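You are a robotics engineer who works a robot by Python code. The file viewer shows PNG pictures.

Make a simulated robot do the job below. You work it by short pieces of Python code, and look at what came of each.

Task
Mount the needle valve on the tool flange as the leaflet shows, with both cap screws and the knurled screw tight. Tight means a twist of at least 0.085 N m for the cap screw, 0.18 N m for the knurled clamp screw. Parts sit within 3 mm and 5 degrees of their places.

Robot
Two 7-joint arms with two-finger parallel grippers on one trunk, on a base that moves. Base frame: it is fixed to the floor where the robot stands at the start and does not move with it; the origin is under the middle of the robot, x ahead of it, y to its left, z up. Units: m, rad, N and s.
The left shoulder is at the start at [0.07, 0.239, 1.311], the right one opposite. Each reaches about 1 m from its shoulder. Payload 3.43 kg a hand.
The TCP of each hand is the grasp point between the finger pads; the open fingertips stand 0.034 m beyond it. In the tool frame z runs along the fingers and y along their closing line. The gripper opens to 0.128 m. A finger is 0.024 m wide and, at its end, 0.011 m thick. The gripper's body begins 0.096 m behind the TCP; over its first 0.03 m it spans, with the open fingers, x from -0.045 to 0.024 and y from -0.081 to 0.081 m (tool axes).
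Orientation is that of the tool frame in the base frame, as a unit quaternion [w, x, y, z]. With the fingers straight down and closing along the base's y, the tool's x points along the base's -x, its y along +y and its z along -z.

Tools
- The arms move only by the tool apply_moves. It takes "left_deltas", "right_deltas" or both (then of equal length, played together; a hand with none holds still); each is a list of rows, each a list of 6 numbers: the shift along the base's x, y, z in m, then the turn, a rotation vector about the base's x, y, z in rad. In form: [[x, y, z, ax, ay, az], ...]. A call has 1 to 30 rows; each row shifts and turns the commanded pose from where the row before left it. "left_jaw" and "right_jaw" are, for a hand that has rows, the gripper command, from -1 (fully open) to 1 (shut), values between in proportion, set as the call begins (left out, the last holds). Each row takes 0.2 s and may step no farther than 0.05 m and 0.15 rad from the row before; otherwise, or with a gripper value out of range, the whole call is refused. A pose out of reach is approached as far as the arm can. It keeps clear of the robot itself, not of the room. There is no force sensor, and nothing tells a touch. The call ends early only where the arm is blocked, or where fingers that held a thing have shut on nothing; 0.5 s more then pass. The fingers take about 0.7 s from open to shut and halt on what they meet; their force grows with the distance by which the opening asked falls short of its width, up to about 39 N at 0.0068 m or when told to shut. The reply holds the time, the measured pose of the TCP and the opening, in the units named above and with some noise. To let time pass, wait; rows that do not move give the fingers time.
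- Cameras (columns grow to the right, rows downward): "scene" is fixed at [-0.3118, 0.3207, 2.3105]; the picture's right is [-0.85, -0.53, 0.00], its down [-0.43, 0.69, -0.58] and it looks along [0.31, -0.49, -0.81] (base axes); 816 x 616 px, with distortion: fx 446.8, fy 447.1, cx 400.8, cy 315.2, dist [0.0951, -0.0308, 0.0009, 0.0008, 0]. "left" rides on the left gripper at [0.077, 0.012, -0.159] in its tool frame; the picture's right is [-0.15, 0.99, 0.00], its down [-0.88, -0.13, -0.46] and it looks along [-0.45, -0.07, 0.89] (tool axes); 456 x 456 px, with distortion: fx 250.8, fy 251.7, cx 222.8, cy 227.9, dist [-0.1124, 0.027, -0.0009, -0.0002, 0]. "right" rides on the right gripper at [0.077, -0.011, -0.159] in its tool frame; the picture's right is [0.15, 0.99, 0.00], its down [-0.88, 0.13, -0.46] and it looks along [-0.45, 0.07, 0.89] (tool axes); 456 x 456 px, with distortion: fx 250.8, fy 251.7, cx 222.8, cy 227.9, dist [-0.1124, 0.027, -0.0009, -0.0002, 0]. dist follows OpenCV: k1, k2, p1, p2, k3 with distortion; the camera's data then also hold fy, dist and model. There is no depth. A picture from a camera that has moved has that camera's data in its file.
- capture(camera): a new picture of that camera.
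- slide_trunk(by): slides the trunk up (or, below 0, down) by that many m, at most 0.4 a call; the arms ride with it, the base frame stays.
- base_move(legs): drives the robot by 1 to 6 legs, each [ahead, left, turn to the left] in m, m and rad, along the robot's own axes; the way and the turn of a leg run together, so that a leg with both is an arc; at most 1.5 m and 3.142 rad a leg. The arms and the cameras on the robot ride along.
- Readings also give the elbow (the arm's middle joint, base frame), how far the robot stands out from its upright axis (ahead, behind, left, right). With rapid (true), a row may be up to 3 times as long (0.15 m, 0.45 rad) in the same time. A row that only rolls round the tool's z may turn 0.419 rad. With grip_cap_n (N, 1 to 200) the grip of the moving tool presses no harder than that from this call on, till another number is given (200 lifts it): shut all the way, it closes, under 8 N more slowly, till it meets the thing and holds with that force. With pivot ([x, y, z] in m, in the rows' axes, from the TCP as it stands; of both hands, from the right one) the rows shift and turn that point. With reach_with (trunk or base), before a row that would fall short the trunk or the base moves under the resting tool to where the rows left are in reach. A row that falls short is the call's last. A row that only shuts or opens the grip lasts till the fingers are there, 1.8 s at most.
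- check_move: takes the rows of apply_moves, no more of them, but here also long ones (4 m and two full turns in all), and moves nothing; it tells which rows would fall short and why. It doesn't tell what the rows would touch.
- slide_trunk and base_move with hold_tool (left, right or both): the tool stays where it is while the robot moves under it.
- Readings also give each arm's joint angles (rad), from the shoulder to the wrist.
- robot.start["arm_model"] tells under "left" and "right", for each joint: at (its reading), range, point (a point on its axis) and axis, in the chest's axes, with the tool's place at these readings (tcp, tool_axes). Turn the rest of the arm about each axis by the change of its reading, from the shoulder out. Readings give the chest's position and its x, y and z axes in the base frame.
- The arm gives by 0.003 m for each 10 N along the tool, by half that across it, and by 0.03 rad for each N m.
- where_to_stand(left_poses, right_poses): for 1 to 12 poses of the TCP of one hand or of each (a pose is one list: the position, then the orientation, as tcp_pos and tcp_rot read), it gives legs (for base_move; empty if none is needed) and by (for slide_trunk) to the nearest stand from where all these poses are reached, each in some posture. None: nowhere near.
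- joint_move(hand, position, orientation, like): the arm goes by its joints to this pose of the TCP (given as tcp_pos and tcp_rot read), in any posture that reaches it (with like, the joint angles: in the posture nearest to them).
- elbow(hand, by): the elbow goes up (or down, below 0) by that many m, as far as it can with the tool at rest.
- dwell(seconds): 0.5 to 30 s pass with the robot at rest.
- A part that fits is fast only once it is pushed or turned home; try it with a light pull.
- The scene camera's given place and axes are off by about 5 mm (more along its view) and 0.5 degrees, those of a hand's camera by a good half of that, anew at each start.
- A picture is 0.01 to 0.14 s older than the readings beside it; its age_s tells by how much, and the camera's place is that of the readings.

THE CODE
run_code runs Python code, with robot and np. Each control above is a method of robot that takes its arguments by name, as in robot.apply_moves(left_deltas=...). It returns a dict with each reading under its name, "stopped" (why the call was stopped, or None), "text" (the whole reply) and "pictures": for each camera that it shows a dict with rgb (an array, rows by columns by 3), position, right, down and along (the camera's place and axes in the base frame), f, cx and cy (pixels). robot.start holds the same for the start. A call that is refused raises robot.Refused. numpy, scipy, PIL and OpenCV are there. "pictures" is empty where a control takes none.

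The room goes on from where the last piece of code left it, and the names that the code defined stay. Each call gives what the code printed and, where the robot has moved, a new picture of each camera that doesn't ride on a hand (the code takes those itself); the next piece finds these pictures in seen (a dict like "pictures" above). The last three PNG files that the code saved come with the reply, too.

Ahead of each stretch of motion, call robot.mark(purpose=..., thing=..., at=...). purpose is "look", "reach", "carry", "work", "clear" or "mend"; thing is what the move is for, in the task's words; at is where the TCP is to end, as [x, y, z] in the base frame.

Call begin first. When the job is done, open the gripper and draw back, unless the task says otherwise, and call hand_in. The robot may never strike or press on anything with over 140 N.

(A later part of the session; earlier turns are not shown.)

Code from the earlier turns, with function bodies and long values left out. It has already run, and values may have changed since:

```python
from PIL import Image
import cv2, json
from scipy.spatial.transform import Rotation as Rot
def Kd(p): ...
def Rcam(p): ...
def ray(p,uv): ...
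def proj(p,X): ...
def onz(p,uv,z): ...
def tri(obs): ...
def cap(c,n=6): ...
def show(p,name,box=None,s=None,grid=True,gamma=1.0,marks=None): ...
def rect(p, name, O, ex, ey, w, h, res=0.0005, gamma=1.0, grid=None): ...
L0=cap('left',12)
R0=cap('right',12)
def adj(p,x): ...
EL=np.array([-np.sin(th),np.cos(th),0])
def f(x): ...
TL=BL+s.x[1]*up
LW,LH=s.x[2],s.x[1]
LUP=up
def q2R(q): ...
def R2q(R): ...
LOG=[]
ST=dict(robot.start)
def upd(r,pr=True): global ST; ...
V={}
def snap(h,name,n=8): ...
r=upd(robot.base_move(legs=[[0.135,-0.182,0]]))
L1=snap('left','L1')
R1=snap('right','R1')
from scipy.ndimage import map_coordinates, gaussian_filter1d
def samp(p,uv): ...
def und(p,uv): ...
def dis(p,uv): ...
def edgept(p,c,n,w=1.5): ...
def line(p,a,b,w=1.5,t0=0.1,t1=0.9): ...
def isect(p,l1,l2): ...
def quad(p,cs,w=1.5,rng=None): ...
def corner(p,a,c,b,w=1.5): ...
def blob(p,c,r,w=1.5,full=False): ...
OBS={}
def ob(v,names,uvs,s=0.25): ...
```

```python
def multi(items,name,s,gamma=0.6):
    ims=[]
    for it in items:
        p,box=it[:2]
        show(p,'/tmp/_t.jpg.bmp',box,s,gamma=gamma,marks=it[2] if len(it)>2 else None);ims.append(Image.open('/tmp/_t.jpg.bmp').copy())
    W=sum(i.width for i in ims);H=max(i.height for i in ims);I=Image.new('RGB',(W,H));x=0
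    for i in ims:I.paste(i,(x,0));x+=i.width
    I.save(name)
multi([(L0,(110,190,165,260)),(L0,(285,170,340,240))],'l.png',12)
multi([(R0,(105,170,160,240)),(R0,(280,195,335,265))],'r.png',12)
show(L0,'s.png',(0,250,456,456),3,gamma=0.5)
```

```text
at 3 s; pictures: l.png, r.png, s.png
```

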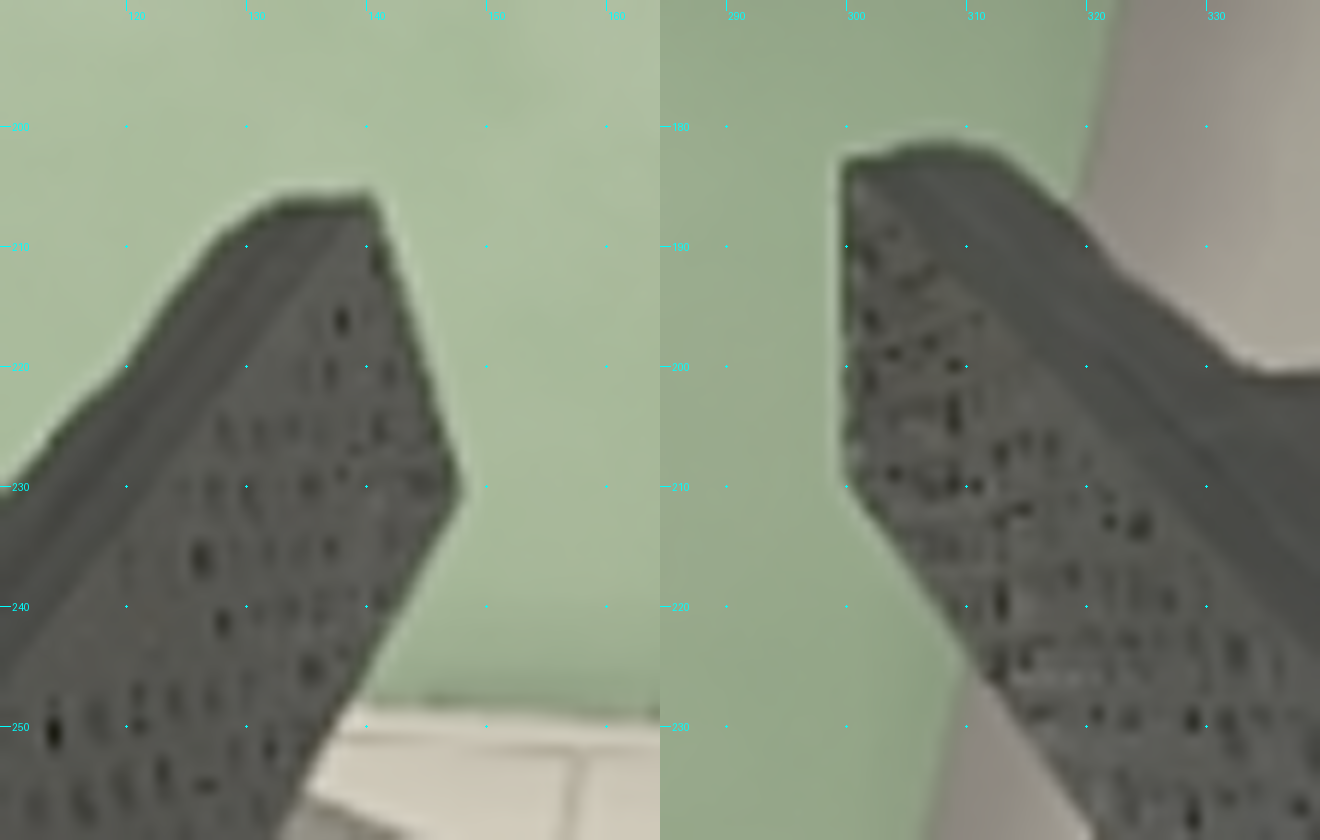

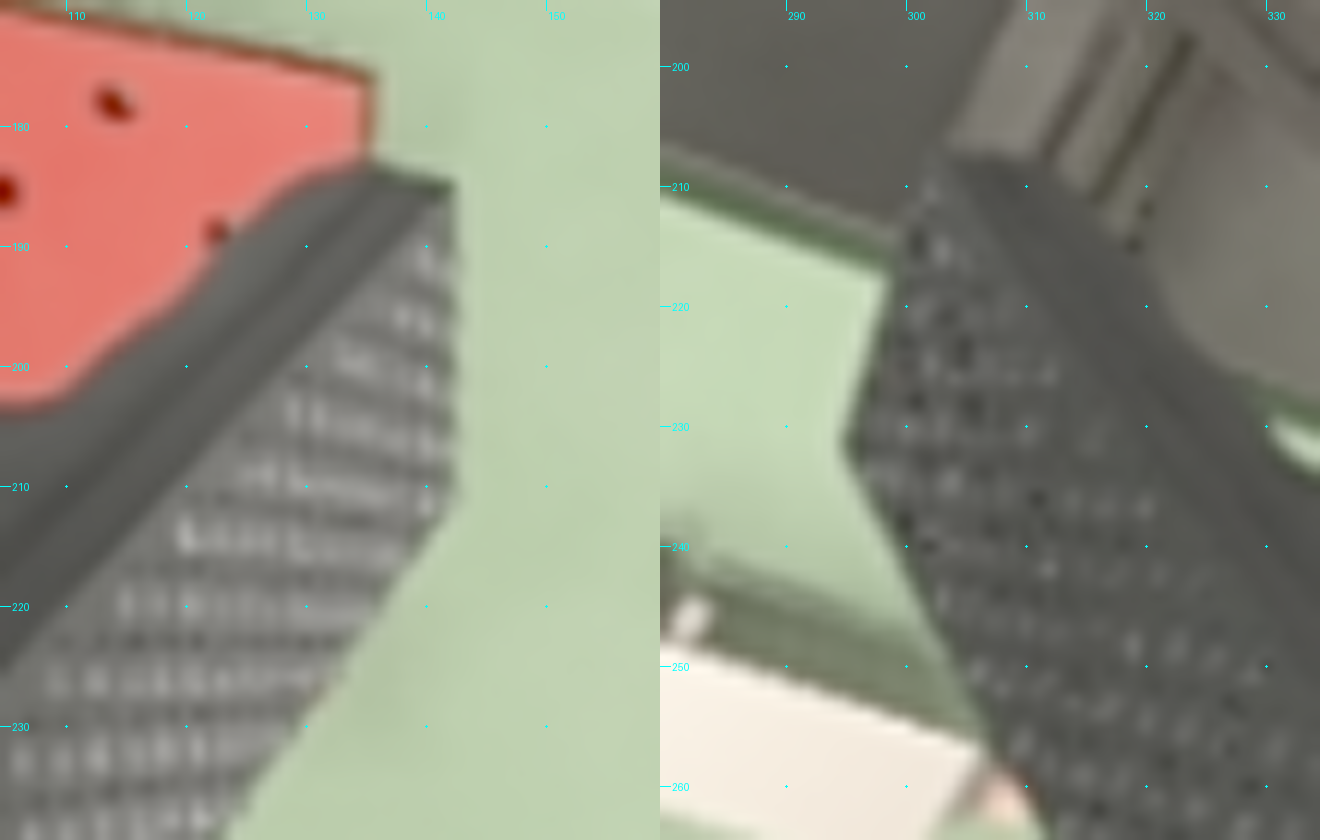

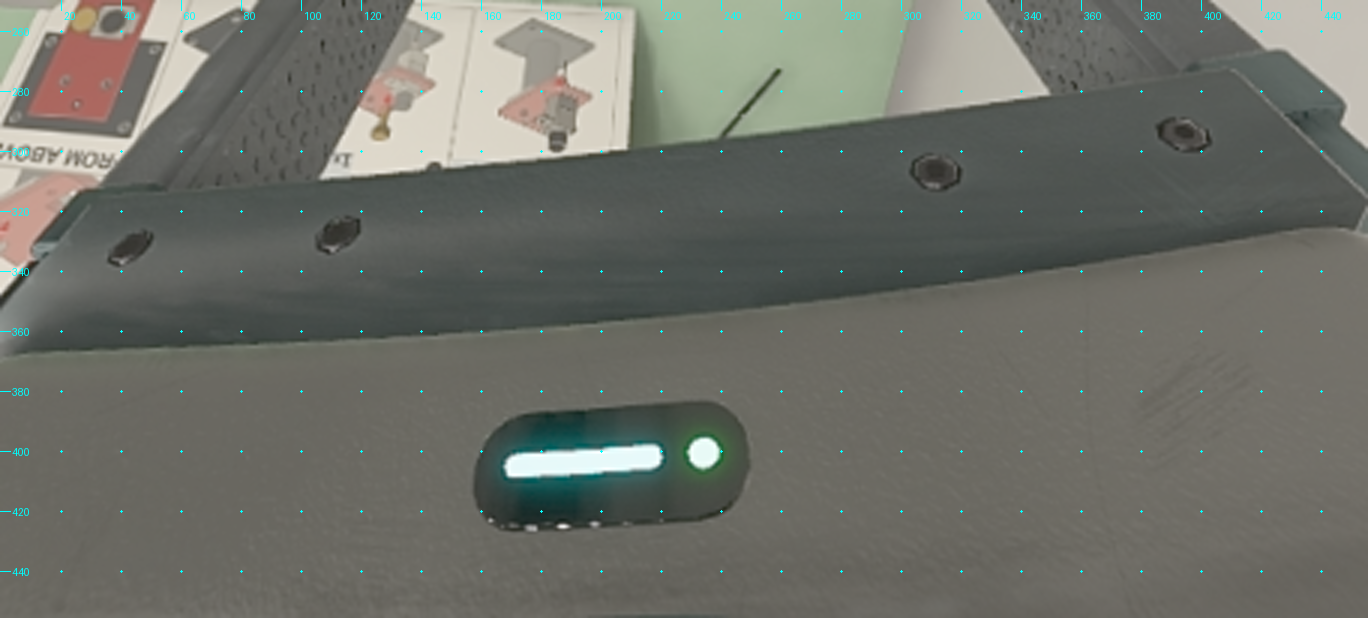

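```python
import time
PAR={};PRI={}
def par(n,v,s):
    PAR[n]=np.atleast_1d(np.array(v,float));PRI[n]=(PAR[n].copy(),np.broadcast_to(np.array(s,float),PAR[n].shape).copy())
def rv(v): return cv2.Rodrigues(np.array(v,float))[0]
def lg(R): return Rot.from_matrix(R).as_rotvec()
def lgs(R): return 0.5*np.array([R[2,1]-R[1,2],R[0,2]-R[2,0],R[1,0]-R[0,1]])
NOMR={'left':rv([-0.3491,-0.4066,1.684]),'right':rv([-0.3904,-0.3365,1.3955])}
par('nomleft',[0.077,0.012,-0.159,0,0,0],[0.0003]*3+[0.003]*3);par('nomright',[0.077,-0.011,-0.159,0,0,0],[0.0003]*3+[0.003]*3)
par('mleft',[0]*6,[0.003]*3+[0.005]*3);par('mright',[0]*6,[0.003]*3+[0.005]*3)
par('fing',[0.033,0.012,0,0],[0.003,0.001,0.0002,0.0007]) # ztip, halfwidth, xc, gap
par('bs',[0.02,-0.11,0.03,0.06],0.1)
par('flange',[0.795,-0.135,0.972,-0.21,0.034,0.034,0.032,0.021,0.021,0],[1]*9+[0.001]) # origin between holes; near, far, half width, hole y, pin x, pin y
par('bolts',[0.0,0.0,0.86,0.036,0.052],1)
par('rack',[0.786,0.189,0.866,-0.18,0.08,0.02],1)
par('valve',[0.721,0.0565,0.879,-0.2,0.0165,0.037],1)
par('plate',[0.62,-0.335,0.857,-0.04,0.034,0.09,0.038,0.021,0.021,0.06,0.024],1)
par('s1',[0.807,0.185,0.868],1);par('s2',[0.77,0.192,0.868],1)
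def loc(a,xy):
    c,s=np.cos(a[3]),np.sin(a[3]);return np.array([a[0]+c*xy[0]-s*xy[1],a[1]+s*xy[0]+c*xy[1],a[2]+(xy[2] if len(xy)>2 else 0)])
EXTRA=[]
def world(P):
    W={}
    a=P['flange']
    for n,xy in dict(fNR=(-a[4],-a[6]),fNL=(-a[4],a[6]),fFL=(a[5],a[6]),fFR=(a[5],-a[6]),hL=(0,a[7]),hR=(0,-a[7]),hP=(a[8],a[9])).items():W[n]=loc(a,xy)
    b=P['bolts']
    for n,(i,j) in dict(NR=(-1,-1),NL=(-1,1),FL=(1,1),FR=(1,-1)).items():
        W['b'+n]=loc(a,(b[0]+i*b[3],b[1]+j*b[4],b[2]-a[2]))
        W['r'+n]=loc(P['rack'],(i*P['rack'][4],j*P['rack'][5]))
        W['v'+n]=loc(P['valve'],(i*P['valve'][4],j*P['valve'][5]))
    a=P['plate']
    for n,xy in dict(pNR=(-a[4],-a[6]),pNL=(-a[4],a[6]),pFL=(a[5],a[6]),pFR=(a[5],-a[6]),pL=(0,a[7]),pR=(0,-a[7]),pP=(-a[8],0),pK=(a[9],a[10])).items():W[n]=loc(a,xy)
    for f in EXTRA:f(P,W)
    return W
def pj(Xc,p=L0):
    x=Xc[:,0]/Xc[:,2];y=Xc[:,1]/Xc[:,2];k1,k2,p1,p2,_=p['dist'];r2=x*x+y*y;d=1+k1*r2+k2*r2*r2
    return np.c_[p['f']*(x*d+2*p1*x*y+p2*(r2+2*x*x))+p['cx'],p['fy']*(y*d+p1*(r2+2*y*y)+2*p2*x*y)+p['cy']]
def mount(P,h,nom=False):
    n=P['nom'+h];t=n[:3];R=rv(n[3:])@NOMR[h]
    if nom:return t,R
    m=P['m'+h];return t+m[:3],rv(m[3:])@R
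def tool(P,v):
    d=P['v_'+v];return V[v]['t']+d[:3],rv(d[3:])@V[v]['R']
def camp(v,P=None):
    P=P or PAR;t,R=tool(P,v);mt,mR=mount(P,V[v]['hand']);q=dict(V[v]);q['position']=t+R@mt;q['right'],q['down'],q['along']=(R@mR).T;q['t']=t;q['R']=R;return q
def toolcam(v):
    mt,mR=mount(PAR,V[v]['hand']);q=dict(V[v]);q['position']=mt;q['right'],q['down'],q['along']=mR.T;return q
TOBS=[] # (hand, func(P)->tool point, uv, sigma)
TLIN=[] # (hand, func(P)->tool pts, undistorted line, sigma)
SG=dict(t=0.0006,r=0.0012,ct=0.0008,cr=0.002)
def res_view(P,W,v,obs):
    p=V[v];d=P['v_'+v];t,R=tool(P,v);nt,nR=mount(P,p['hand'],True);mt,mR=mount(P,p['hand'])
    if 'Rc' not in p:p['Rc']=Rcam(p)
    out=[d[:3]/SG['t'],d[3:]/SG['r'],(t+R@nt-p['position'])/SG['ct'],lgs(R@nR@p['Rc'].T)/SG['cr']]
    if obs:
        X=np.array([W[n] if n in W else P[n] for n,_,_ in obs]);e=(pj((X-(t+R@mt))@(R@mR))-np.array([o[1] for o in obs]))/np.array([o[2] for o in obs])[:,None]
        e=e.ravel();out.append(np.sign(e)*np.sqrt(4*np.log1p(e*e/4)+1e-300))
    return np.concatenate(out)
CONS=[]
def res_glob(P,W,names):
    out=[(P[n]-PRI[n][0])/PRI[n][1] for n in names]
    M={h:mount(P,h) for h in('left','right')}
    for h,f,uv,s in TOBS:
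        out.append(((pj((np.atleast_2d(f(P))-M[h][0])@M[h][1])-uv)/s).ravel())
    K,_=Kd(L0)
    for h,f,l,s in TLIN:
        Xc=(np.atleast_2d(f(P))-M[h][0])@M[h][1];out.append((Xc/Xc[:,2:])@K.T@l/s)
    for f in CONS: out.append(np.atleast_1d(f(P,W)))
    return np.concatenate(out)
def BA(its=8,pr=True):
    vs=[v for v in V if V[v]['hand']!='scene']
    for v in vs: PAR.setdefault('v_'+v,np.zeros(6))
    obs={v:[(k[1],)+OBS[k] for k in OBS if k[0]==v] for v in vs}
    gn=[n for n in PAR if not n.startswith('v_')];names=gn+['v_'+v for v in vs]
    off=np.cumsum([0]+[len(PAR[n]) for n in names])
    def allr(P):
        W=world(P);return [res_glob(P,W,gn)]+[res_view(P,W,v,obs[v]) for v in vs]
    for it in range(its):
        r0=allr(PAR);ro=np.cumsum([0]+[len(x) for x in r0]);r=np.concatenate(r0);J=np.zeros((len(r),off[-1]));W=world(PAR)
        for i,n in enumerate(names):
            for j in range(len(PAR[n])):
                P=dict(PAR);P[n]=PAR[n].copy();P[n][j]+=1e-7
                if i<len(gn):J[:,off[i]+j]=(np.concatenate(allr(P))-r)/1e-7
                else:
                    k=i-len(gn);J[ro[k+1]:ro[k+2],off[i]+j]=(res_view(P,W,vs[k],obs[vs[k]])-r0[k+1])/1e-7
        H=J.T@J;dx=-np.linalg.solve(H,J.T@r);a=1
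        while a>0.01:
            P={n:PAR[n]+a*dx[off[i]:off[i+1]] for i,n in enumerate(names)};c=np.sum(np.concatenate(allr(P))**2)
            if c<r@r:PAR.update(P);break
            a/=2
        if r@r-c<0.02:break
    sd=np.sqrt(np.diag(np.linalg.inv(H)));global SD;SD={n:sd[off[i]:off[i+1]] for i,n in enumerate(names)}
    print('cost %.1f n %d dof %d it %d'%(c,len(r),len(r)-off[-1],it))
    if pr:
        for n in (gn if pr is True else pr):print(n,PAR[n],'+-',np.round(SD[n]*1000,2))
def resid(v):
    W=world(PAR);c=camp(v)
    print(v,'d',np.round(PAR['v_'+v]*1000,1),{k[1]:tuple(np.round(proj(c,W[k[1]] if k[1] in W else PAR[k[1]])[0]-OBS[k][0],2).tolist()) for k in OBS if k[0]==v})
def fpt(sx,sy,w,dz=0): return lambda P:np.array([P['fing'][2]+sx*P['fing'][1],sy*(w/2+P['fing'][3]),P['fing'][0]-dz])
def addfinger(p,h,sy,front,back,backup,w=0.128,dz=0.03):
    lt=line(p,front,back,1.5,0.35 if (h,sy)==('right',1) else 0.1,0.9);lb=line(p,back,backup)
    TLIN.append((h,lambda P:np.array([fpt(1,sy,w)(P),fpt(-1,sy,w)(P)]),lt,0.25))
    TLIN.append((h,lambda P:np.array([fpt(-1,sy,w)(P),fpt(-1,sy,w,dz)(P)]),lb,0.2))
    TOBS.append((h,fpt(1,sy,w),np.array(front),0.4))
addfinger(L0,'left',-1,(140.5,205.2),(148,230.3),(122,279.5),dz=0.07)
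addfinger(L0,'left',1,(299.4,182.6),(299.7,209.7),(345,274),dz=0.07)
addfinger(R0,'right',-1,(142.5,184.6),(142.7,211.3),(97,279),dz=0.07)
addfinger(R0,'right',1,(302,207),(294.4,231.5),(333.5,307),dz=0.07)
def bsf(P): b=P['bs'];return np.array([[b[0],y,b[1]] for y in(-b[3],-b[2],b[2],b[3])])
def darkc(p,c,R=11):
    x,y=int(c[0]),int(c[1]);g=p['rgb'][y-R:y+R+1,x-R:x+R+1];g=cv2.resize(g[...,1],None,fx=8,fy=8,interpolation=cv2.INTER_CUBIC)
    m=(g<0.7*np.median(g)).astype(np.uint8);hull=cv2.convexHull(cv2.findNonZero(m));M=cv2.moments(hull);return np.array([(M['m10']/M['m00']+.5)/8-.5+x-R,(M['m01']/M['m00']+.5)/8-.5+y-R])
bl=np.array([darkc(L0,c) for c in[(43,332),(112,327),(311,306),(394,294)]]);br=np.array([darkc(R0,c) for c in[(47,301),(130,313),(329,333),(398,337)]]);print(bl,br)
TOBS+= [('left',bsf,bl,0.4),('right',bsf,br,0.4)]
t0=time.time();BA(40);print(time.time()-t0)
for v in V:resid(v)
```

```text
[[ 43.2268 332.1866]
 [112.2607 327.6898]
 [311.3692 307.1726]
 [394.1158 294.5668]] [[ 47.0641 301.7862]
 [129.9306 313.6832]
 [328.4001 334.2656]
 [397.2904 337.9346]]
cost 125.7 n 302 dof 202 it 12
nomleft [ 0.0772  0.0119 -0.1591 -0.0006  0.0002 -0.0004] +- [0.27 0.28 0.27 1.38 1.39 1.38]
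nomright [ 0.0769 -0.0111 -0.159  -0.     -0.     -0.0003] +- [0.27 0.28 0.27 1.37 1.39 1.38]
mleft [-0.0009 -0.0002  0.0007 -0.0068  0.0024 -0.0029] +- [0.79 0.37 1.83 1.56 2.11 1.59]
mright [ 0.0016 -0.0002  0.0018 -0.0016 -0.0005 -0.0013] +- [0.8  0.36 1.83 1.51 1.9  1.53]
fing [ 0.0306  0.0116 -0.      0.0004] +- [2.06 0.15 0.2  0.57]
bs [ 0.0226 -0.1075  0.0292  0.0532] +- [0.66 1.81 0.41 0.73]
flange [ 0.7967 -0.1334  0.967  -0.206   0.0321  0.0319  0.032   0.02    0.02    0.    ] +- [0.89 0.44 1.91 2.76 0.25 0.27 0.18 0.14 0.21 0.22]
bolts [-0.0002  0.      0.853   0.0359  0.0514] +- [0.43 0.36 2.09 0.28 0.29]
rack [ 0.7862  0.1927  0.8632 -0.1782  0.0799  0.0201] +- [0.97 0.5  2.07 2.08 0.24 0.15]
valve [ 0.721   0.0592  0.8745 -0.2077  0.0167  0.0373] +- [0.94 0.42 1.98 3.22 0.13 0.16]
plate [ 0.6188 -0.3349  0.8512 -0.059   0.0308  0.0892  0.0414  0.02    0.0198  0.0603  0.0281] +- [1.   0.61 2.54 3.99 0.46 0.57 0.5  0.29 0.41 0.54 0.52]
s1 [0.8076 0.1888 0.8656] +- [1.   0.6  2.19]
s2 [0.7704 0.1955 0.8658] +- [0.98 0.6  2.17]
1.1613433361053467
L0 d [-0.4  0.1  0.3  0.   0.  -0.6] {'rNR': (-0.1, -0.18), 'rNL': (0.06, 0.09), 'rFL': (-0.0, 0.16), 'rFR': (0.19, -0.05), 'bNR': (-0.06, -0.07), 'bNL': (0.0, 0.06), 'bFL': (0.04, 0.11), 'vNR': (0.09, 0.05), 'vNL': (0.29, -0.12), 'vFL': (-1.35, 0.23), 'vFR': (-0.18, -0.61), 's1': (0.0, -0.01), 's2': (0.0, -0.05), 'hL': (-0.08, 0.1)}
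R0 d [ 0.6 -0.4  0.1  0.2  0.8  0.1] {'bNR': (-0.13, 0.2), 'bNL': (-0.18, -0.12), 'bFL': (-0.02, -0.36), 'bFR': (-0.03, -0.05), 'pP': (0.16, -0.03), 'pR': (-0.09, 0.15), 'vNR': (0.09, 0.34), 'vNL': (-0.21, -0.08), 'vFL': (0.07, 0.03), 'vFR': (0.17, -0.08), 'rFR': (-0.81, -0.23), 'rFL': (0.16, -0.11), 'fNR': (0.17, -0.15), 'fNL': (0.18, -0.05)}
L1 d [-0.9 -0.3  0.2 -0.4 -0.1  0.4] {'fNR': (-0.04, -0.17), 'fNL': (-0.01, 0.24), 'fFL': (0.12, 0.07), 'fFR': (0.19, -0.13), 'hR': (-0.04, -0.01), 'hL': (-0.04, 0.0), 'hP': (-0.0, 0.01), 'rNR': (-0.06, -0.43), 'rNL': (-0.11, 0.82), 'rFL': (-0.01, 0.32), 'rFR': (0.06, -0.44), 'bNL': (-0.0, -0.16), 'bFL': (0.18, -0.03), 'vNR': (-0.46, -0.11), 'vNL': (0.03, 0.03), 'vFL': (0.02, -0.09), 'vFR': (0.23, 0.23), 's1': (-0.02, 0.03), 's2': (-0.02, 0.02)}
R1 d [ 0.4  0.1  0.   0.1 -0.7 -0.6] {'pNR': (-5.21, -0.21), 'pNL': (-0.45, 0.13), 'pFL': (0.06, 0.09), 'pFR': (-4.13, -0.08), 'pP': (-0.07, 0.0), 'pR': (0.11, 0.15), 'pL': (0.16, -0.17), 'pK': (-0.0, -0.0), 'bNR': (-0.0, 0.13), 'bFR': (0.08, 0.2), 'hR': (-0.03, 0.02), 'hP': (0.01, -0.02), 'vNR': (-0.04, 0.24), 'vNL': (-0.16, -0.19), 'vFL': (-0.06, 0.08), 'vFR': (0.06, -0.03), 'rNR': (0.05, 0.27), 'rNL': (-0.08, -0.04), 'rFL': (-0.01, 0.22), 'rFR': (0.34, -0.12), 's1': (0.04, -0.01), 's2': (0.01, 0.04)}
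at 3 s; pictures: none, as the robot has not moved
```

```python
par('pw',[0.032],1)
def ex1(P,W):
    a=P['plate'];W['pNR']=loc(a,(-a[4],-P['pw'][0]));W['pFR']=loc(a,(a[5],-P['pw'][0]))
EXTRA.append(ex1);BA(20,['plate','pw','flange','rack'])
RD=np.diag([-1.,1,-1])
def Rz(a):return rv([0,0,a])
def down(yaw):return Rz(yaw)@RD
CMD={'left':list(tool(PAR,'L1')),'right':list(tool(PAR,'R1'))}
CMD['left'][1]=down(0.001);CMD['right'][1]=down(0.0)
def jaw(w):return float(np.clip(1-w/0.064,-1,1))
def prof(n):
    if n<=2:return np.ones(n)/n
    w=np.minimum(1,np.minimum(np.arange(n)+1,n-np.arange(n))/2.5);return w/w.sum()
def rows_for(dp,dr,v=0.04,w=0.13,n=None):
    dp=np.array(dp,float);dr=np.array(dr,float);k=n or 1
    while prof(k).max()*np.linalg.norm(dp)>v or prof(k).max()*np.linalg.norm(dr)>w:k+=1
    return np.outer(prof(k),np.r_[dp,dr])
def play(left=None,right=None,lw=None,rw=None,pr=True,**kw):
    n=max(len(x) for x in(left,right) if x is not None)
    for h,rows,w in(('left',left,lw),('right',right,rw)):
        if rows is None:continue
        rows=np.vstack([rows,np.zeros((n-len(rows),6))]);kw[h+'_deltas']=rows.tolist()
        if w is not None:kw[h+'_jaw']=jaw(w)
    r=robot.apply_moves(**kw)
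    for h in CMD:
        for x in kw.get(h+'_deltas',[]):CMD[h]=[CMD[h][0]+x[:3],rv(x[3:])@CMD[h][1]]
    upd(r,False)
    if r['stopped']:print('STOPPED',r['stopped'])
    if pr:
        for h in CMD:
            if h+'_deltas' in kw:rep(h)
    return r
def rep(h):
    r=ST;print('t',r['clock'],h,r[h+'_tcp_pos'],'err',np.round((r[h+'_tcp_pos']-CMD[h][0])*1000,1),np.round(lg(q2R(r[h+'_tcp_rot'])@CMD[h][1].T)*1000,0),'w',r[h+'_gripper_width'],'q',r[h+'_joint angles'],'elbL %.3f z %.3f chest %.3f'%(np.dot(r[h+'_elbow'],EL),r[h+'_elbow'][2],r['chest position'][2]))
def to(h,t,R=None,**k):
    return rows_for(np.array(t)-CMD[h][0],np.zeros(3) if R is None else lg(R@CMD[h][1].T),**k)
pin0=2*PAR['s1']-PAR['s2'];print(pin0,tri([(camp('L1'),(296.2,117.6)),(camp('R1'),(406.3,267.8)),(camp('L0'),(196.6,211))]))
T=[pin0[0],pin0[1],0.863+0.034+0.055]
robot.mark(purpose='reach',thing='dowel pin',at=[pin0[0],pin0[1],0.9])
play(left=to('left',T,down(-0.2)),lw=0.04)
L2=snap('left','L2');show(L2,'l.png',(0,0,456,320),3);show(L2,'r.png',(170,60,270,230),6,gamma=0.7)
```

```text
cost 85.5 n 303 dof 202 it 2
plate [ 0.6188 -0.3351  0.8511 -0.0702  0.0318  0.0882  0.0422  0.02    0.0198  0.06    0.029 ] +- [1.   0.61 2.54 3.44 0.42 0.55 0.47 0.27 0.4  0.52 0.52]
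pw [0.0321] +- [0.42]
flange [ 0.7967 -0.1334  0.967  -0.206   0.0321  0.0319  0.032   0.02    0.02    0.    ] +- [0.89 0.44 1.91 2.76 0.25 0.27 0.18 0.14 0.21 0.22]
rack [ 0.7862  0.1927  0.8631 -0.1782  0.0799  0.0201] +- [0.97 0.5  2.06 2.08 0.24 0.15]
[0.8449 0.1821 0.8655] (array([0.8451, 0.1816, 0.8727]), [0.0002, 0.0003, 0.0001])
t 5.6 left [0.8428, 0.1836, 0.9535] err [-2.1  1.5  1.5] [ 2.  2. -0.] w 0.0396 q [1.318, 0.742, -1.438, 1.271, 1.403, -1.478, 0.323] elbL 0.424 z 1.229 chest 1.309
at 6 s; pictures: scene, l.png, r.png
```

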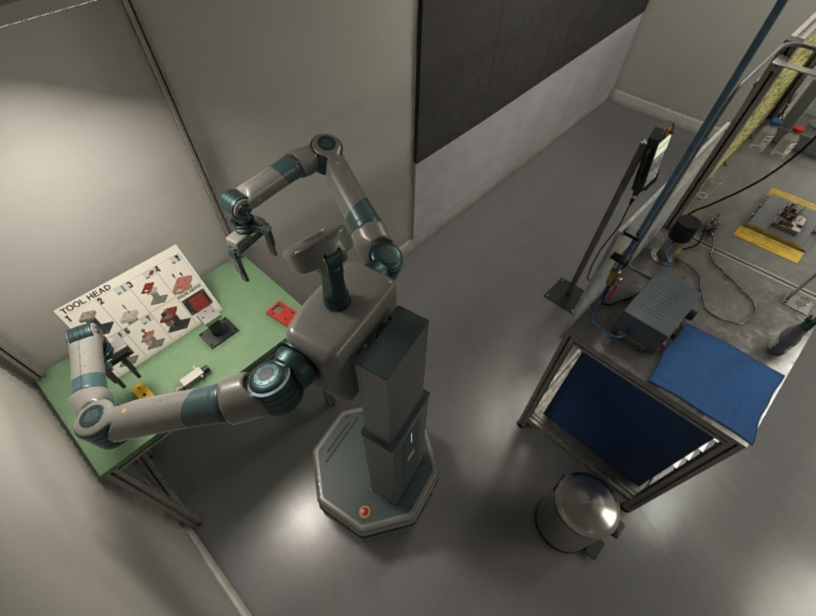

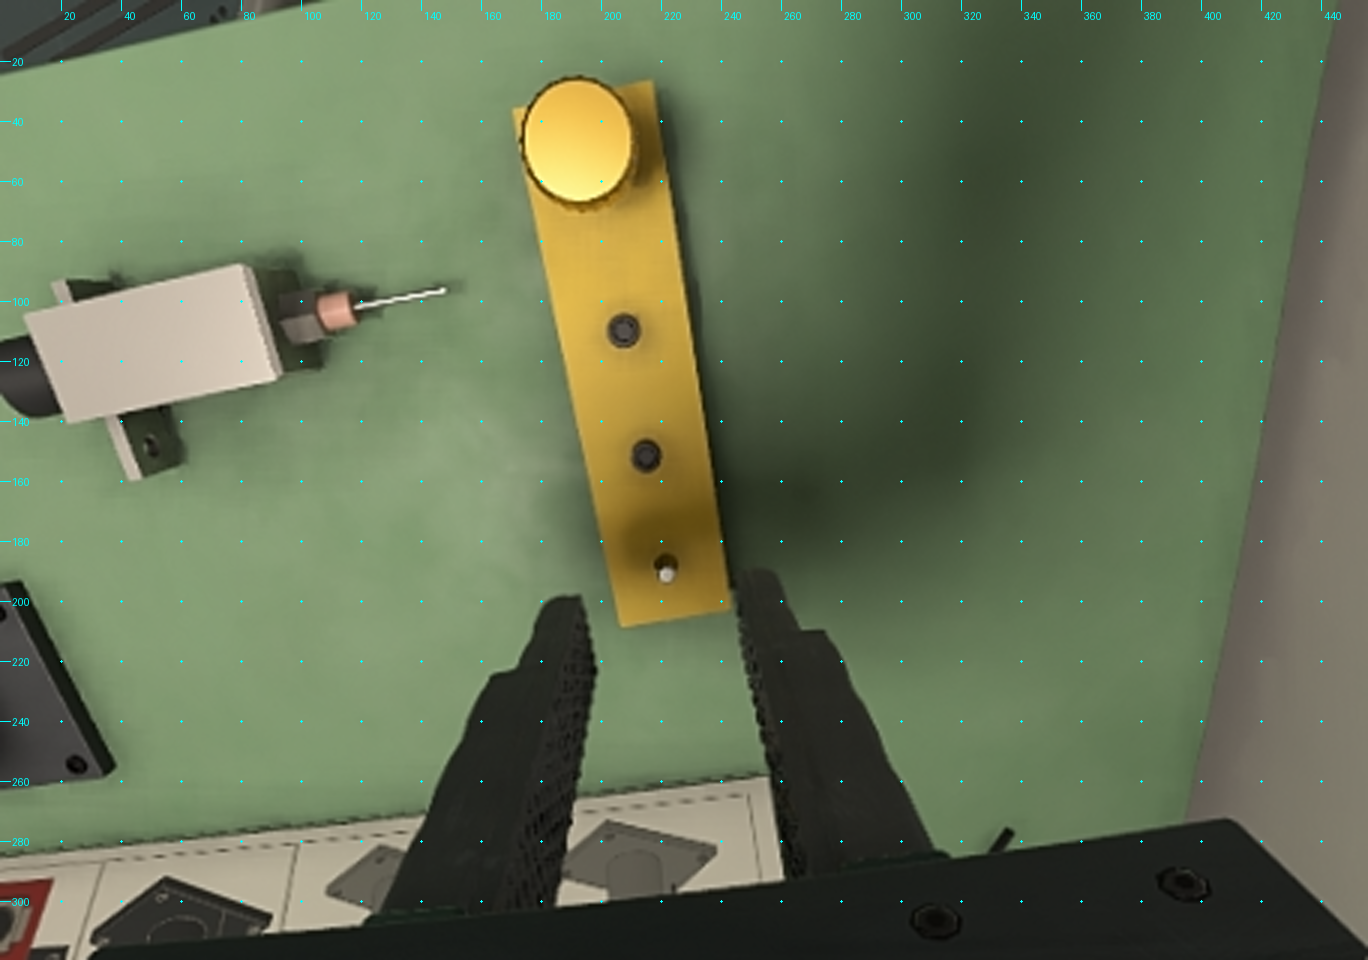

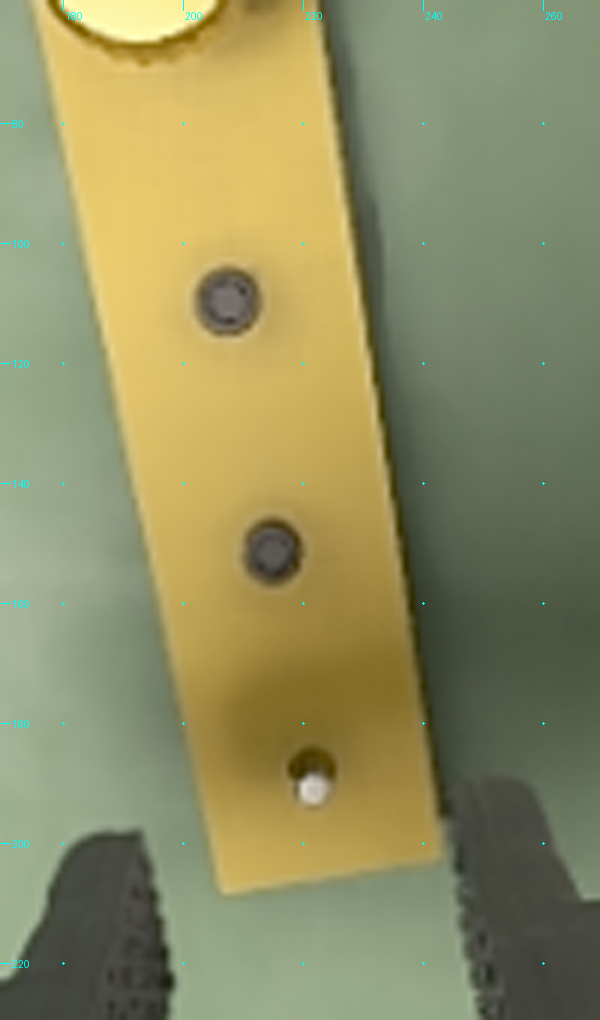

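```python
def pred(v,names):
    PAR.setdefault('v_'+v,np.zeros(6));W=world(PAR);return proj(camp(v),[W[n] if n in W else PAR[n] for n in names.split()])
def aquad(v,pre,rng=None,w=2.5,s=0.25,use=None):
    names=' '.join(pre+x for x in('NR','NL','FL','FR'));q=quad(V[v],pred(v,names),w,rng);ob(v,use or names,q,s);return q
def ablob(v,names,d,s=0.2,w=2.0):
    for n in names.split():
        uv=pred(v,n)[0];c=camp(v);W=world(PAR);X=W[n] if n in W else PAR[n]
        rr=d/2*250/((X-c['position'])@c['along']);b=blob(V[v],uv,rr,min(w,rr*0.7),True);ob(v,n,[b[0]],s)
        print(v,n,np.round(b[0],2),'off',np.round(b[0]-uv,2),'dia %.1f %.1f'%(b[1]/rr*d/2*1000,b[2]/rr*d/2*1000),b[3])
aquad('L2','r',[(0.78,0.95),(.1,.9),(.1,.9),(.1,.8)]);aquad('L2','v',[(0.45,0.9),(.1,.9),(.1,.45),(.1,.9)],use='vNR _ _ vFR')
ablob('L2','s1 s2',0.0102);ablob('L2','bFL',0.009,0.4)
par('pin',[0.8451,0.1816,0.8727],1);par('kn',[0.7335,0.202,0.913],1)
ablob('L2','pin',0.0055)
ob('L1','pin',[(296.2,117.6)],0.4);ob('R1','pin',[(406.3,267.8)],0.4);ob('L0','pin',[(196.6,211)],0.4)
k2=blob(L2,(192,46.3),19,2.5,True);k0=blob(L0,(193.3,147.3),8.5,2,True);k1=blob(L1,(318,22),10.8,2.5,True);print(k2,k0,k1)
ob('L2','kn',[k2[0]],0.4);ob('L0','kn',[k0[0]],0.3);ob('L1','kn',[k1[0]],0.5)
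BA(20);resid('L2');print(tool(PAR,'L2')[0],CMD['left'][0])
tc=toolcam('L2')
fm=lambda v:proj(toolcam(v),[fpt(sx,sy,V[v]['w'])(PAR) for sx in(-1,1) for sy in(-1,1)]+[[0,0,PAR['fing'][0]]])
show(L2,'l.png',(175,170,265,240),12,gamma=0.7,marks=fm('L2'))
```

```text
L2 s1 [214.96 151.55] off [1.69 0.27] dia 9.6 10.8 36
L2 s2 [207.5  109.86] off [1.81 0.04] dia 10.0 10.5 36
L2 bFL [ 25.08 254.44] off [ 1.22 -0.36] dia 7.1 9.2 36
L2 pin [221.68 191.08] off [2.1  0.05] dia 4.4 4.8 36
(array([192.1663,  46.4245]), 35.49799728393555, 40.21773147583008, 36) (array([193.5015, 147.6443]), 16.514711380004883, 17.416109085083008, 36) (array([317.467 ,  21.8705]), 21.360063552856445, 24.28253746032715, 36)
cost 103.9 n 353 dof 240 it 5
nomleft [ 0.0772  0.0119 -0.1591  0.0001  0.0009 -0.0005] +- [0.27 0.27 0.26 1.18 1.19 1.19]
nomright [ 0.0769 -0.0111 -0.159   0.0001 -0.     -0.0002] +- [0.27 0.28 0.27 1.37 1.39 1.38]
mleft [-0.0011 -0.0003  0.0009 -0.0079  0.0015 -0.003 ] +- [0.76 0.35 1.83 1.39 1.84 1.44]
mright [ 0.0013 -0.0001  0.002  -0.0015 -0.0004 -0.0012] +- [0.78 0.35 1.83 1.48 1.77 1.51]
fing [ 0.0301  0.0116 -0.      0.0001] +- [2.05 0.14 0.2  0.55]
bs [ 0.0227 -0.1076  0.029   0.0529] +- [0.64 1.81 0.39 0.7 ]
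flange [ 0.7972 -0.1333  0.9664 -0.2061  0.0321  0.0319  0.032   0.02    0.02    0.    ] +- [0.79 0.41 1.87 2.7  0.25 0.26 0.18 0.14 0.21 0.22]
bolts [-0.0002  0.      0.852   0.0359  0.0514] +- [0.38 0.36 1.98 0.25 0.29]
rack [ 0.7868  0.1932  0.8624 -0.1778  0.08    0.0201] +- [0.81 0.39 1.96 1.6  0.22 0.11]
valve [ 0.7215  0.0596  0.8737 -0.2083  0.0167  0.0373] +- [0.81 0.37 1.9  2.9  0.1  0.16]
plate [ 0.6191 -0.3351  0.8505 -0.0704  0.0318  0.0883  0.0423  0.02    0.0198  0.06    0.029 ] +- [0.94 0.57 2.51 3.42 0.42 0.55 0.47 0.27 0.4  0.52 0.52]
s1 [0.8084 0.1893 0.865 ] +- [0.81 0.41 2.06]
s2 [0.771 0.196 0.865] +- [0.8  0.41 2.05]
pw [0.0322] +- [0.42]
pin [0.8461 0.1825 0.8716] +- [0.86 0.42 2.12]
kn [0.7295 0.2034 0.9147] +- [0.81 0.43 2.2 ]
L2 d [-0.2 -0.8  0.  -0.6  0.8  0.5] {'rNR': (-0.25, -1.11), 'rNL': (0.15, 0.22), 'rFL': (-0.03, 0.07), 'rFR': (0.11, -0.06), 'vNR': (-0.04, 0.03), 'vFR': (0.03, 0.03), 's1': (-0.01, -0.07), 's2': (0.0, -0.0), 'bFL': (0.03, 0.06), 'pin': (-0.07, -0.04), 'kn': (-0.07, 0.18)}
[0.8426 0.1828 0.9535] [0.8449 0.1821 0.952 ]
at 6 s; pictures: l.png
```

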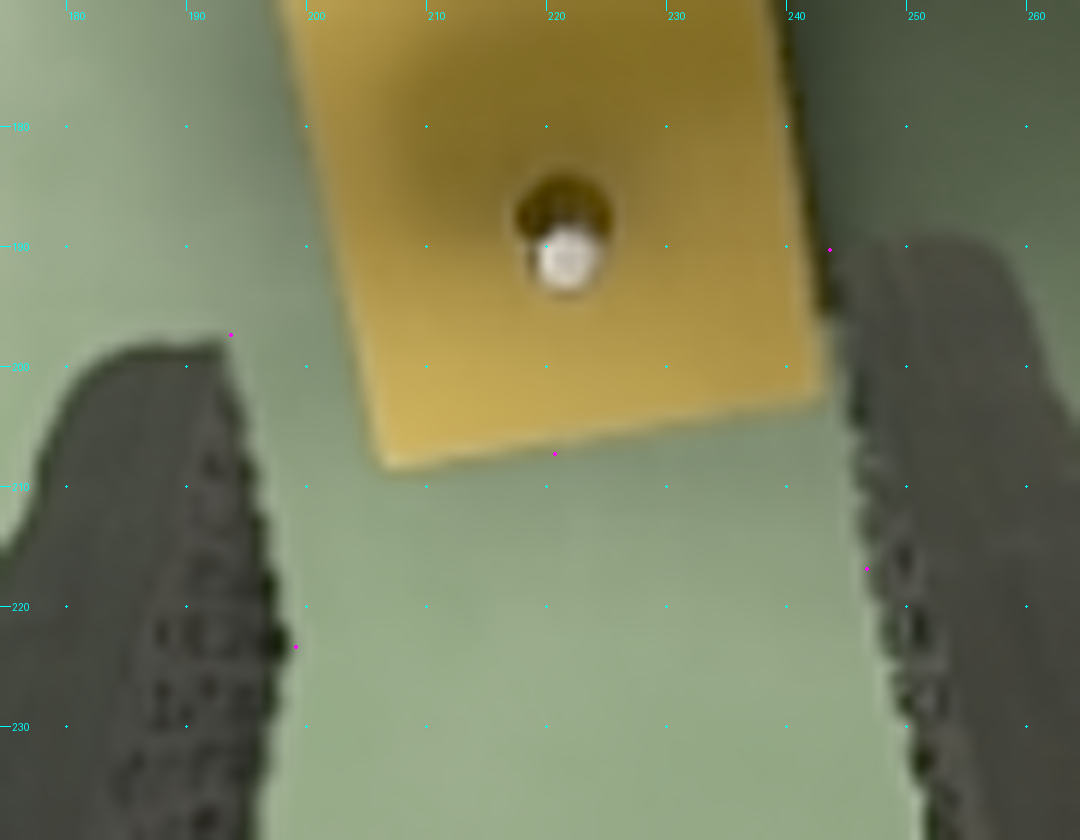

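```python
PRI['fing']=(np.array([0.034,0.012,0,0]),np.array([0.0005,0.001,0.0002,0.002]))
def tipline(v,sy,a,b,s=0.3):
    p=V[v];w=p['w'];l=line(p,a,b)
    TLIN.append((p['hand'],lambda P:np.array([fpt(1,sy,w)(P),fpt(-1,sy,w)(P)]),l,s))
tipline('L2',-1,(193,197.5),(198.5,223));tipline('L2',1,(244.3,191),(247.5,217))
TOBS.append(('left',fpt(1,-1,0.0396),np.array([193.1,197.5]),0.4))
BA(20,['fing','mleft','mright','flange','rack','pin','s1','kn','plate','valve'])
p=cap('left');print(p['position']-L2['position'],blob(p,(215,151.5),5),blob(L2,(215,151.5),5))
print(tool(PAR,'L2')[0],CMD['left'][0])
```

```text
cost 116.2 n 359 dof 246 it 1
fing [ 0.0338  0.0116 -0.      0.0006] +- [0.49 0.1  0.2  0.16]
mleft [-0.0006 -0.0003  0.0032 -0.008   0.0014 -0.0031] +- [0.46 0.34 0.76 1.39 1.83 1.43]
mright [ 0.0018 -0.0002  0.0043 -0.0016 -0.0004 -0.0013] +- [0.47 0.34 0.76 1.48 1.77 1.51]
flange [ 0.7968 -0.1332  0.9639 -0.206   0.0321  0.032   0.0321  0.02    0.02    0.    ] +- [0.54 0.41 0.88 2.7  0.25 0.26 0.18 0.14 0.21 0.22]
rack [ 0.7863  0.1934  0.8599 -0.1777  0.08    0.0201] +- [0.56 0.36 1.05 1.59 0.21 0.11]
pin [0.8456 0.1826 0.8691] +- [0.65 0.4  1.34]
s1 [0.808  0.1894 0.8625] +- [0.57 0.39 1.22]
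kn [0.729  0.2035 0.9123] +- [0.54 0.41 1.45]
plate [ 0.6186 -0.3351  0.848  -0.0703  0.0318  0.0884  0.0423  0.02    0.0198  0.06    0.029 ] +- [0.71 0.57 1.9  3.42 0.42 0.55 0.47 0.27 0.4  0.52 0.52]
valve [ 0.7211  0.0597  0.8712 -0.2082  0.0167  0.0373] +- [0.54 0.36 0.94 2.9  0.1  0.16]
[0. 0. 0.] [214.9588 151.5454] [214.96   151.5458]
[0.8426 0.1828 0.9535] [0.8449 0.1821 0.952 ]
at 6 s; pictures: none, as the robot has not moved
```

```python
def fromview(v,t,R=None,**k):
    t0,R0_=tool(PAR,v);return rows_for(np.array(t)-t0,np.zeros(3) if R is None else lg(R@R0_.T),**k)
play(left=fromview('L2',[0.8456,0.1826,0.8972],down(-0.2),n=5),lw=0.02)
def rackview(v,pts='s1 s2',pr=('rack','pin','s1','s2')):
    aquad(v,'r',[(0.8,0.97),(.35,.8),(.38,.62),(.2,.65)],use='_ _ _ _') if False else None
    ablob(v,pts,0.0102)
L3=snap('left','L3');show(L3,'l.png',(0,0,456,320),3,marks=pred('L3','rNR rNL rFL rFR s1 s2 pin vNL vFL'));show(L3,'r.png',(175,170,265,240),12,gamma=0.7,marks=fm('L3'))
```

```text
t 7.1 left [0.8464, 0.1824, 0.899] err [-1.5  0.4  3.3] [-1.  1. -0.] w 0.0195 q [1.257, 0.705, -1.47, 1.19, 1.386, -1.379, 0.288] elbL 0.417 z 1.206 chest 1.310
at 7 s; pictures: scene, l.png, r.png
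```

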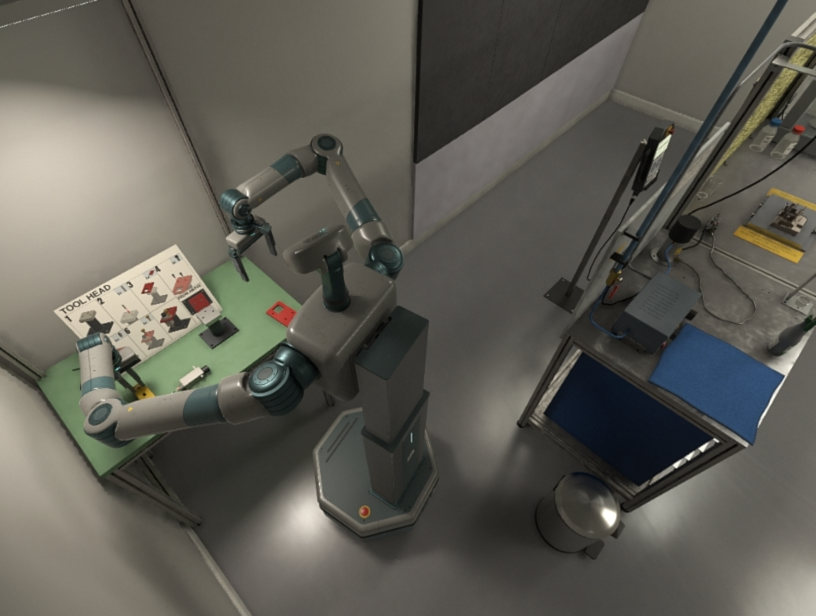

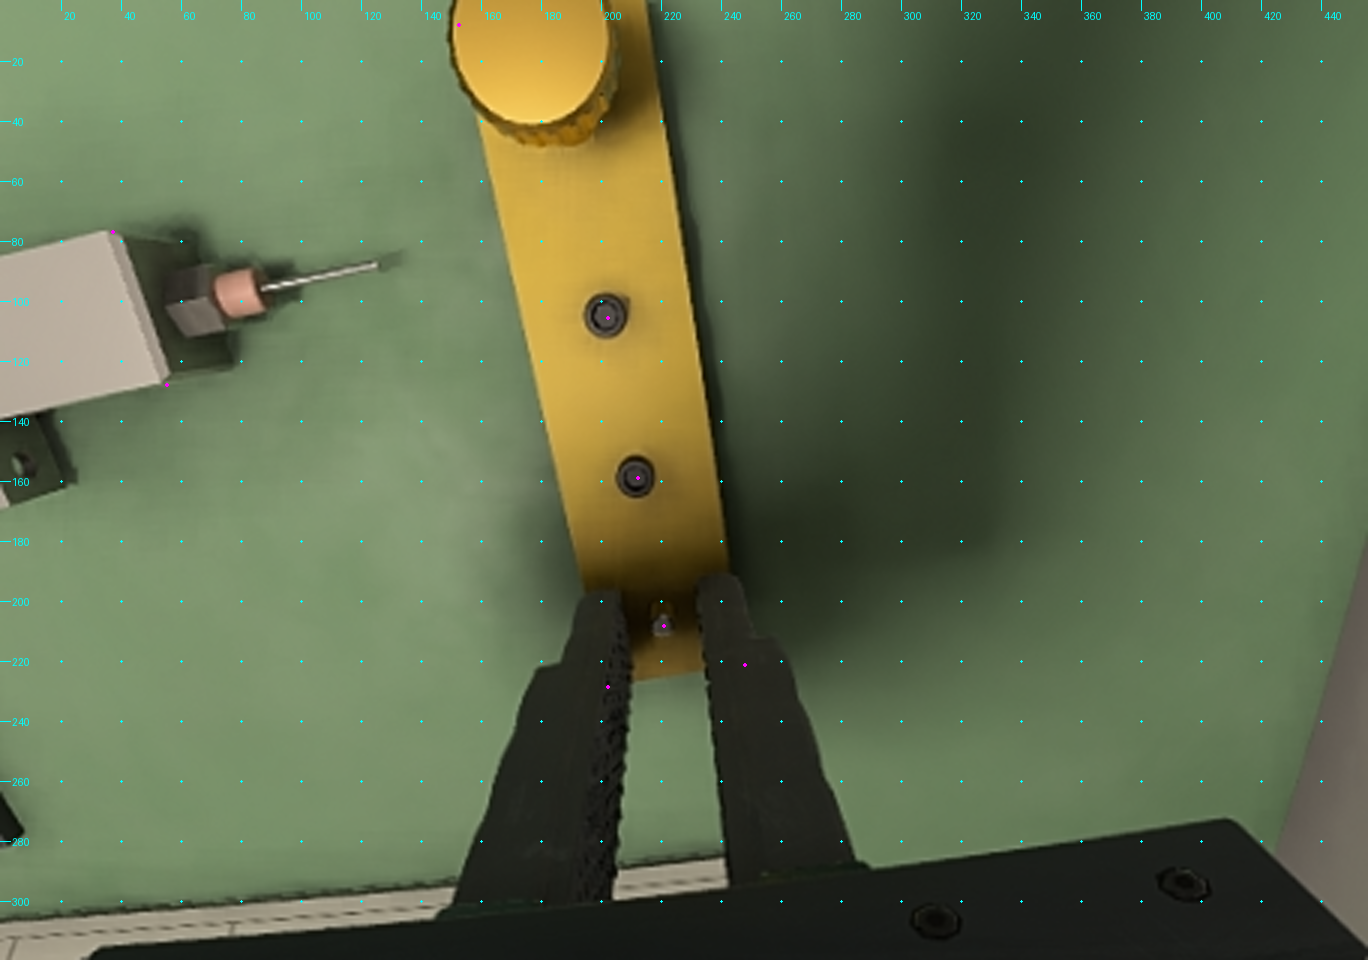

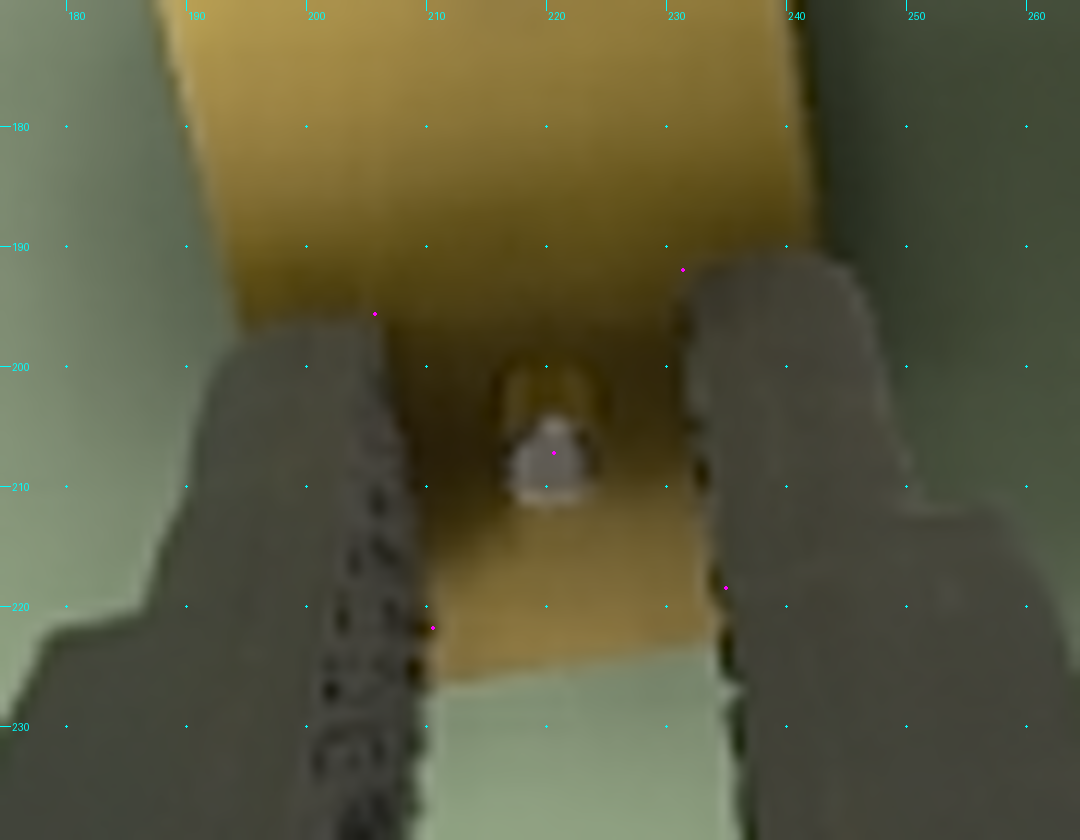

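```python
LOBS={}  # (view,(a,b))->(end pixels of a measured line, sigma)
def aline(v,a,b,t0,t1,w=2.0,s=0.2):
    W=world(PAR);c=camp(v);A,B=proj(c,[W[a]+t0*(W[b]-W[a]),W[a]+t1*(W[b]-W[a])])
    l=line(V[v],A,B,w,0,1);U=und(V[v],[A,B]);U=U-np.outer(U@l[:2]+l[2],l[:2]);A,B=dis(V[v],U)
    l=line(V[v],A,B,1.0,0,1);LOBS.setdefault(v,{})[(a,b,t0,t1)]=(l,s);return np.array([A,B])
_rv0=res_view;KK=Kd(L0)[0]
def res_view(P,W,v,obs):
    r=_rv0(P,W,v,obs)
    if v not in LOBS:return r
    t,R=tool(P,v);mt,mR=mount(P,V[v]['hand']);o=t+R@mt;Rc=R@mR;out=[]
    for (a,b,t0,t1),(l,s) in LOBS[v].items():
        Xc=(np.array([W[a]+t0*(W[b]-W[a]),W[a]+t1*(W[b]-W[a])])-o)@Rc;out.append((Xc/Xc[:,2:])@KK.T@l/s)
    e=np.concatenate(out);return np.r_[r,np.sign(e)*np.sqrt(4*np.log1p(e*e/4)+1e-300)]
def lres(v): print(v,'lines',np.round(res_view(PAR,world(PAR),v,[])[12:],1))
ablob('L3','s1 s2',0.0102);ob('L3','pin',[(220.2,208.0)],0.3)
aline('L3','rNR','rFR',0.25,0.8);aline('L3','rNL','rFL',0.1,0.8);aline('L3','rFR','rFL',0.28,0.66)
aline('L3','vNR','vNL',0.7,0.95);aline('L3','vFR','vFL',0.5,0.95)
BA(20,['fing','mleft','flange','rack','pin','s1','s2']);resid('L3');lres('L3')
def intool(v,X): t,R=tool(PAR,v);return R.T@(np.array(X)-t)
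print(tool(PAR,'L3')[0],intool('L3',PAR['pin']))
```

```text
L3 s1 [211.41 158.5 ] off [-0.76 -0.23] dia 10.0 10.9 36
L3 s2 [201.71 104.6 ] off [-0.57 -0.95] dia 10.2 11.1 36
cost 124.6 n 387 dof 268 it 5
fing [ 0.0338  0.0116 -0.      0.0006] +- [0.49 0.1  0.2  0.16]
mleft [-0.0007 -0.0001  0.0032 -0.0078  0.0026 -0.003 ] +- [0.45 0.33 0.76 1.28 1.66 1.35]
flange [ 0.7965 -0.1332  0.9641 -0.2059  0.0321  0.0319  0.032   0.02    0.02    0.    ] +- [0.49 0.4  0.85 2.69 0.25 0.26 0.18 0.14 0.21 0.22]
rack [ 0.786   0.1932  0.8603 -0.1779  0.0799  0.0201] +- [0.48 0.3  0.97 1.39 0.2  0.08]
pin [0.8453 0.1825 0.8696] +- [0.57 0.34 1.24]
s1 [0.8077 0.1892 0.8631] +- [0.48 0.32 1.15]
s2 [0.7702 0.1961 0.8629] +- [0.46 0.32 1.14]
L3 d [ 0.3  0.  -0.3  0.1 -0.7 -0.1] {'s1': (0.07, -0.08), 's2': (-0.04, 0.13), 'pin': (-0.01, -0.07)}
L3 lines [-0.2  0.4 -0.1  0.1 -0.4  0.4 -0.4  0.2  0.6 -0.8]
[0.8467 0.1824 0.8987] [ 0.0015 -0.0002  0.029 ]
at 7 s; pictures: none, as the robot has not moved
```

```python
Z=np.zeros((1,6))
play(left=fromview('L3',[0.8453,0.1825,0.8968]))
L4=snap('left','L4')
play(left=Z,lw=0.0,grip_cap_n=30)
L5=snap('left','L5')
for v in('L4','L5'):
    ablob(v,'s1 s2',0.0102);aline(v,'rNR','rFR',0.25,0.8);aline(v,'rNL','rFL',0.1,0.8);aline(v,'vNR','vNL',0.7,0.95);aline(v,'vFR','vFL',0.5,0.95)
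BA(20,['rack','pin'])
for v in('L4','L5'):resid(v);print(tool(PAR,v)[0],intool(v,PAR['pin']))
multi([(L4,(195,175,250,240),fm('L4')),(L5,(195,175,250,240),fm('L5'))],'l.png',12,0.5)
```

```text
t 7.8 left [0.8452, 0.1813, 0.8964] err [-1.3 -0.8  2.5] [-1. -1. -0.] w 0.0195 q [1.251, 0.709, -1.47, 1.194, 1.382, -1.374, 0.291] elbL 0.416 z 1.206 chest 1.310
t 8.9 left [0.8452, 0.1811, 0.8968] err [-1.3 -1.   2.9] [-1.  1.  2.] w 0.0045 q [1.251, 0.709, -1.47, 1.194, 1.382, -1.374, 0.291] elbL 0.416 z 1.206 chest 1.310
L4 s1 [211.82 160.8 ] off [-1.66  0.45] dia 10.0 11.0 34
L4 s2 [201.88 106.39] off [-1.84  0.15] dia 10.1 10.9 36
L5 s1 [212.34 160.57] off [-1.53  0.38] dia 9.8 10.6 36
L5 s2 [202.19 106.74] off [-2.09  0.55] dia 10.2 10.7 36
cost 148.2 n 435 dof 304 it 3
rack [ 0.7857  0.1928  0.861  -0.1778  0.0798  0.0201] +- [0.42 0.25 0.93 1.23 0.2  0.07]
pin [0.8449 0.1821 0.8703] +- [0.52 0.29 1.21]
L4 d [ 0.1  0.9  0.1  0.2 -0.2  0.9] {'s1': (0.02, -0.18), 's2': (-0.02, 0.07)}
[0.8453 0.1822 0.8965] [ 0.0005 -0.0001  0.0262]
L5 d [-0.1  0.9  0.2  0.2 -0.6 -0.6] {'s1': (-0.12, 0.12), 's2': (0.14, -0.05)}
[0.8451 0.182  0.897 ] [0.0003 0.0001 0.0267]
at 9 s; pictures: scene, l.png
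```

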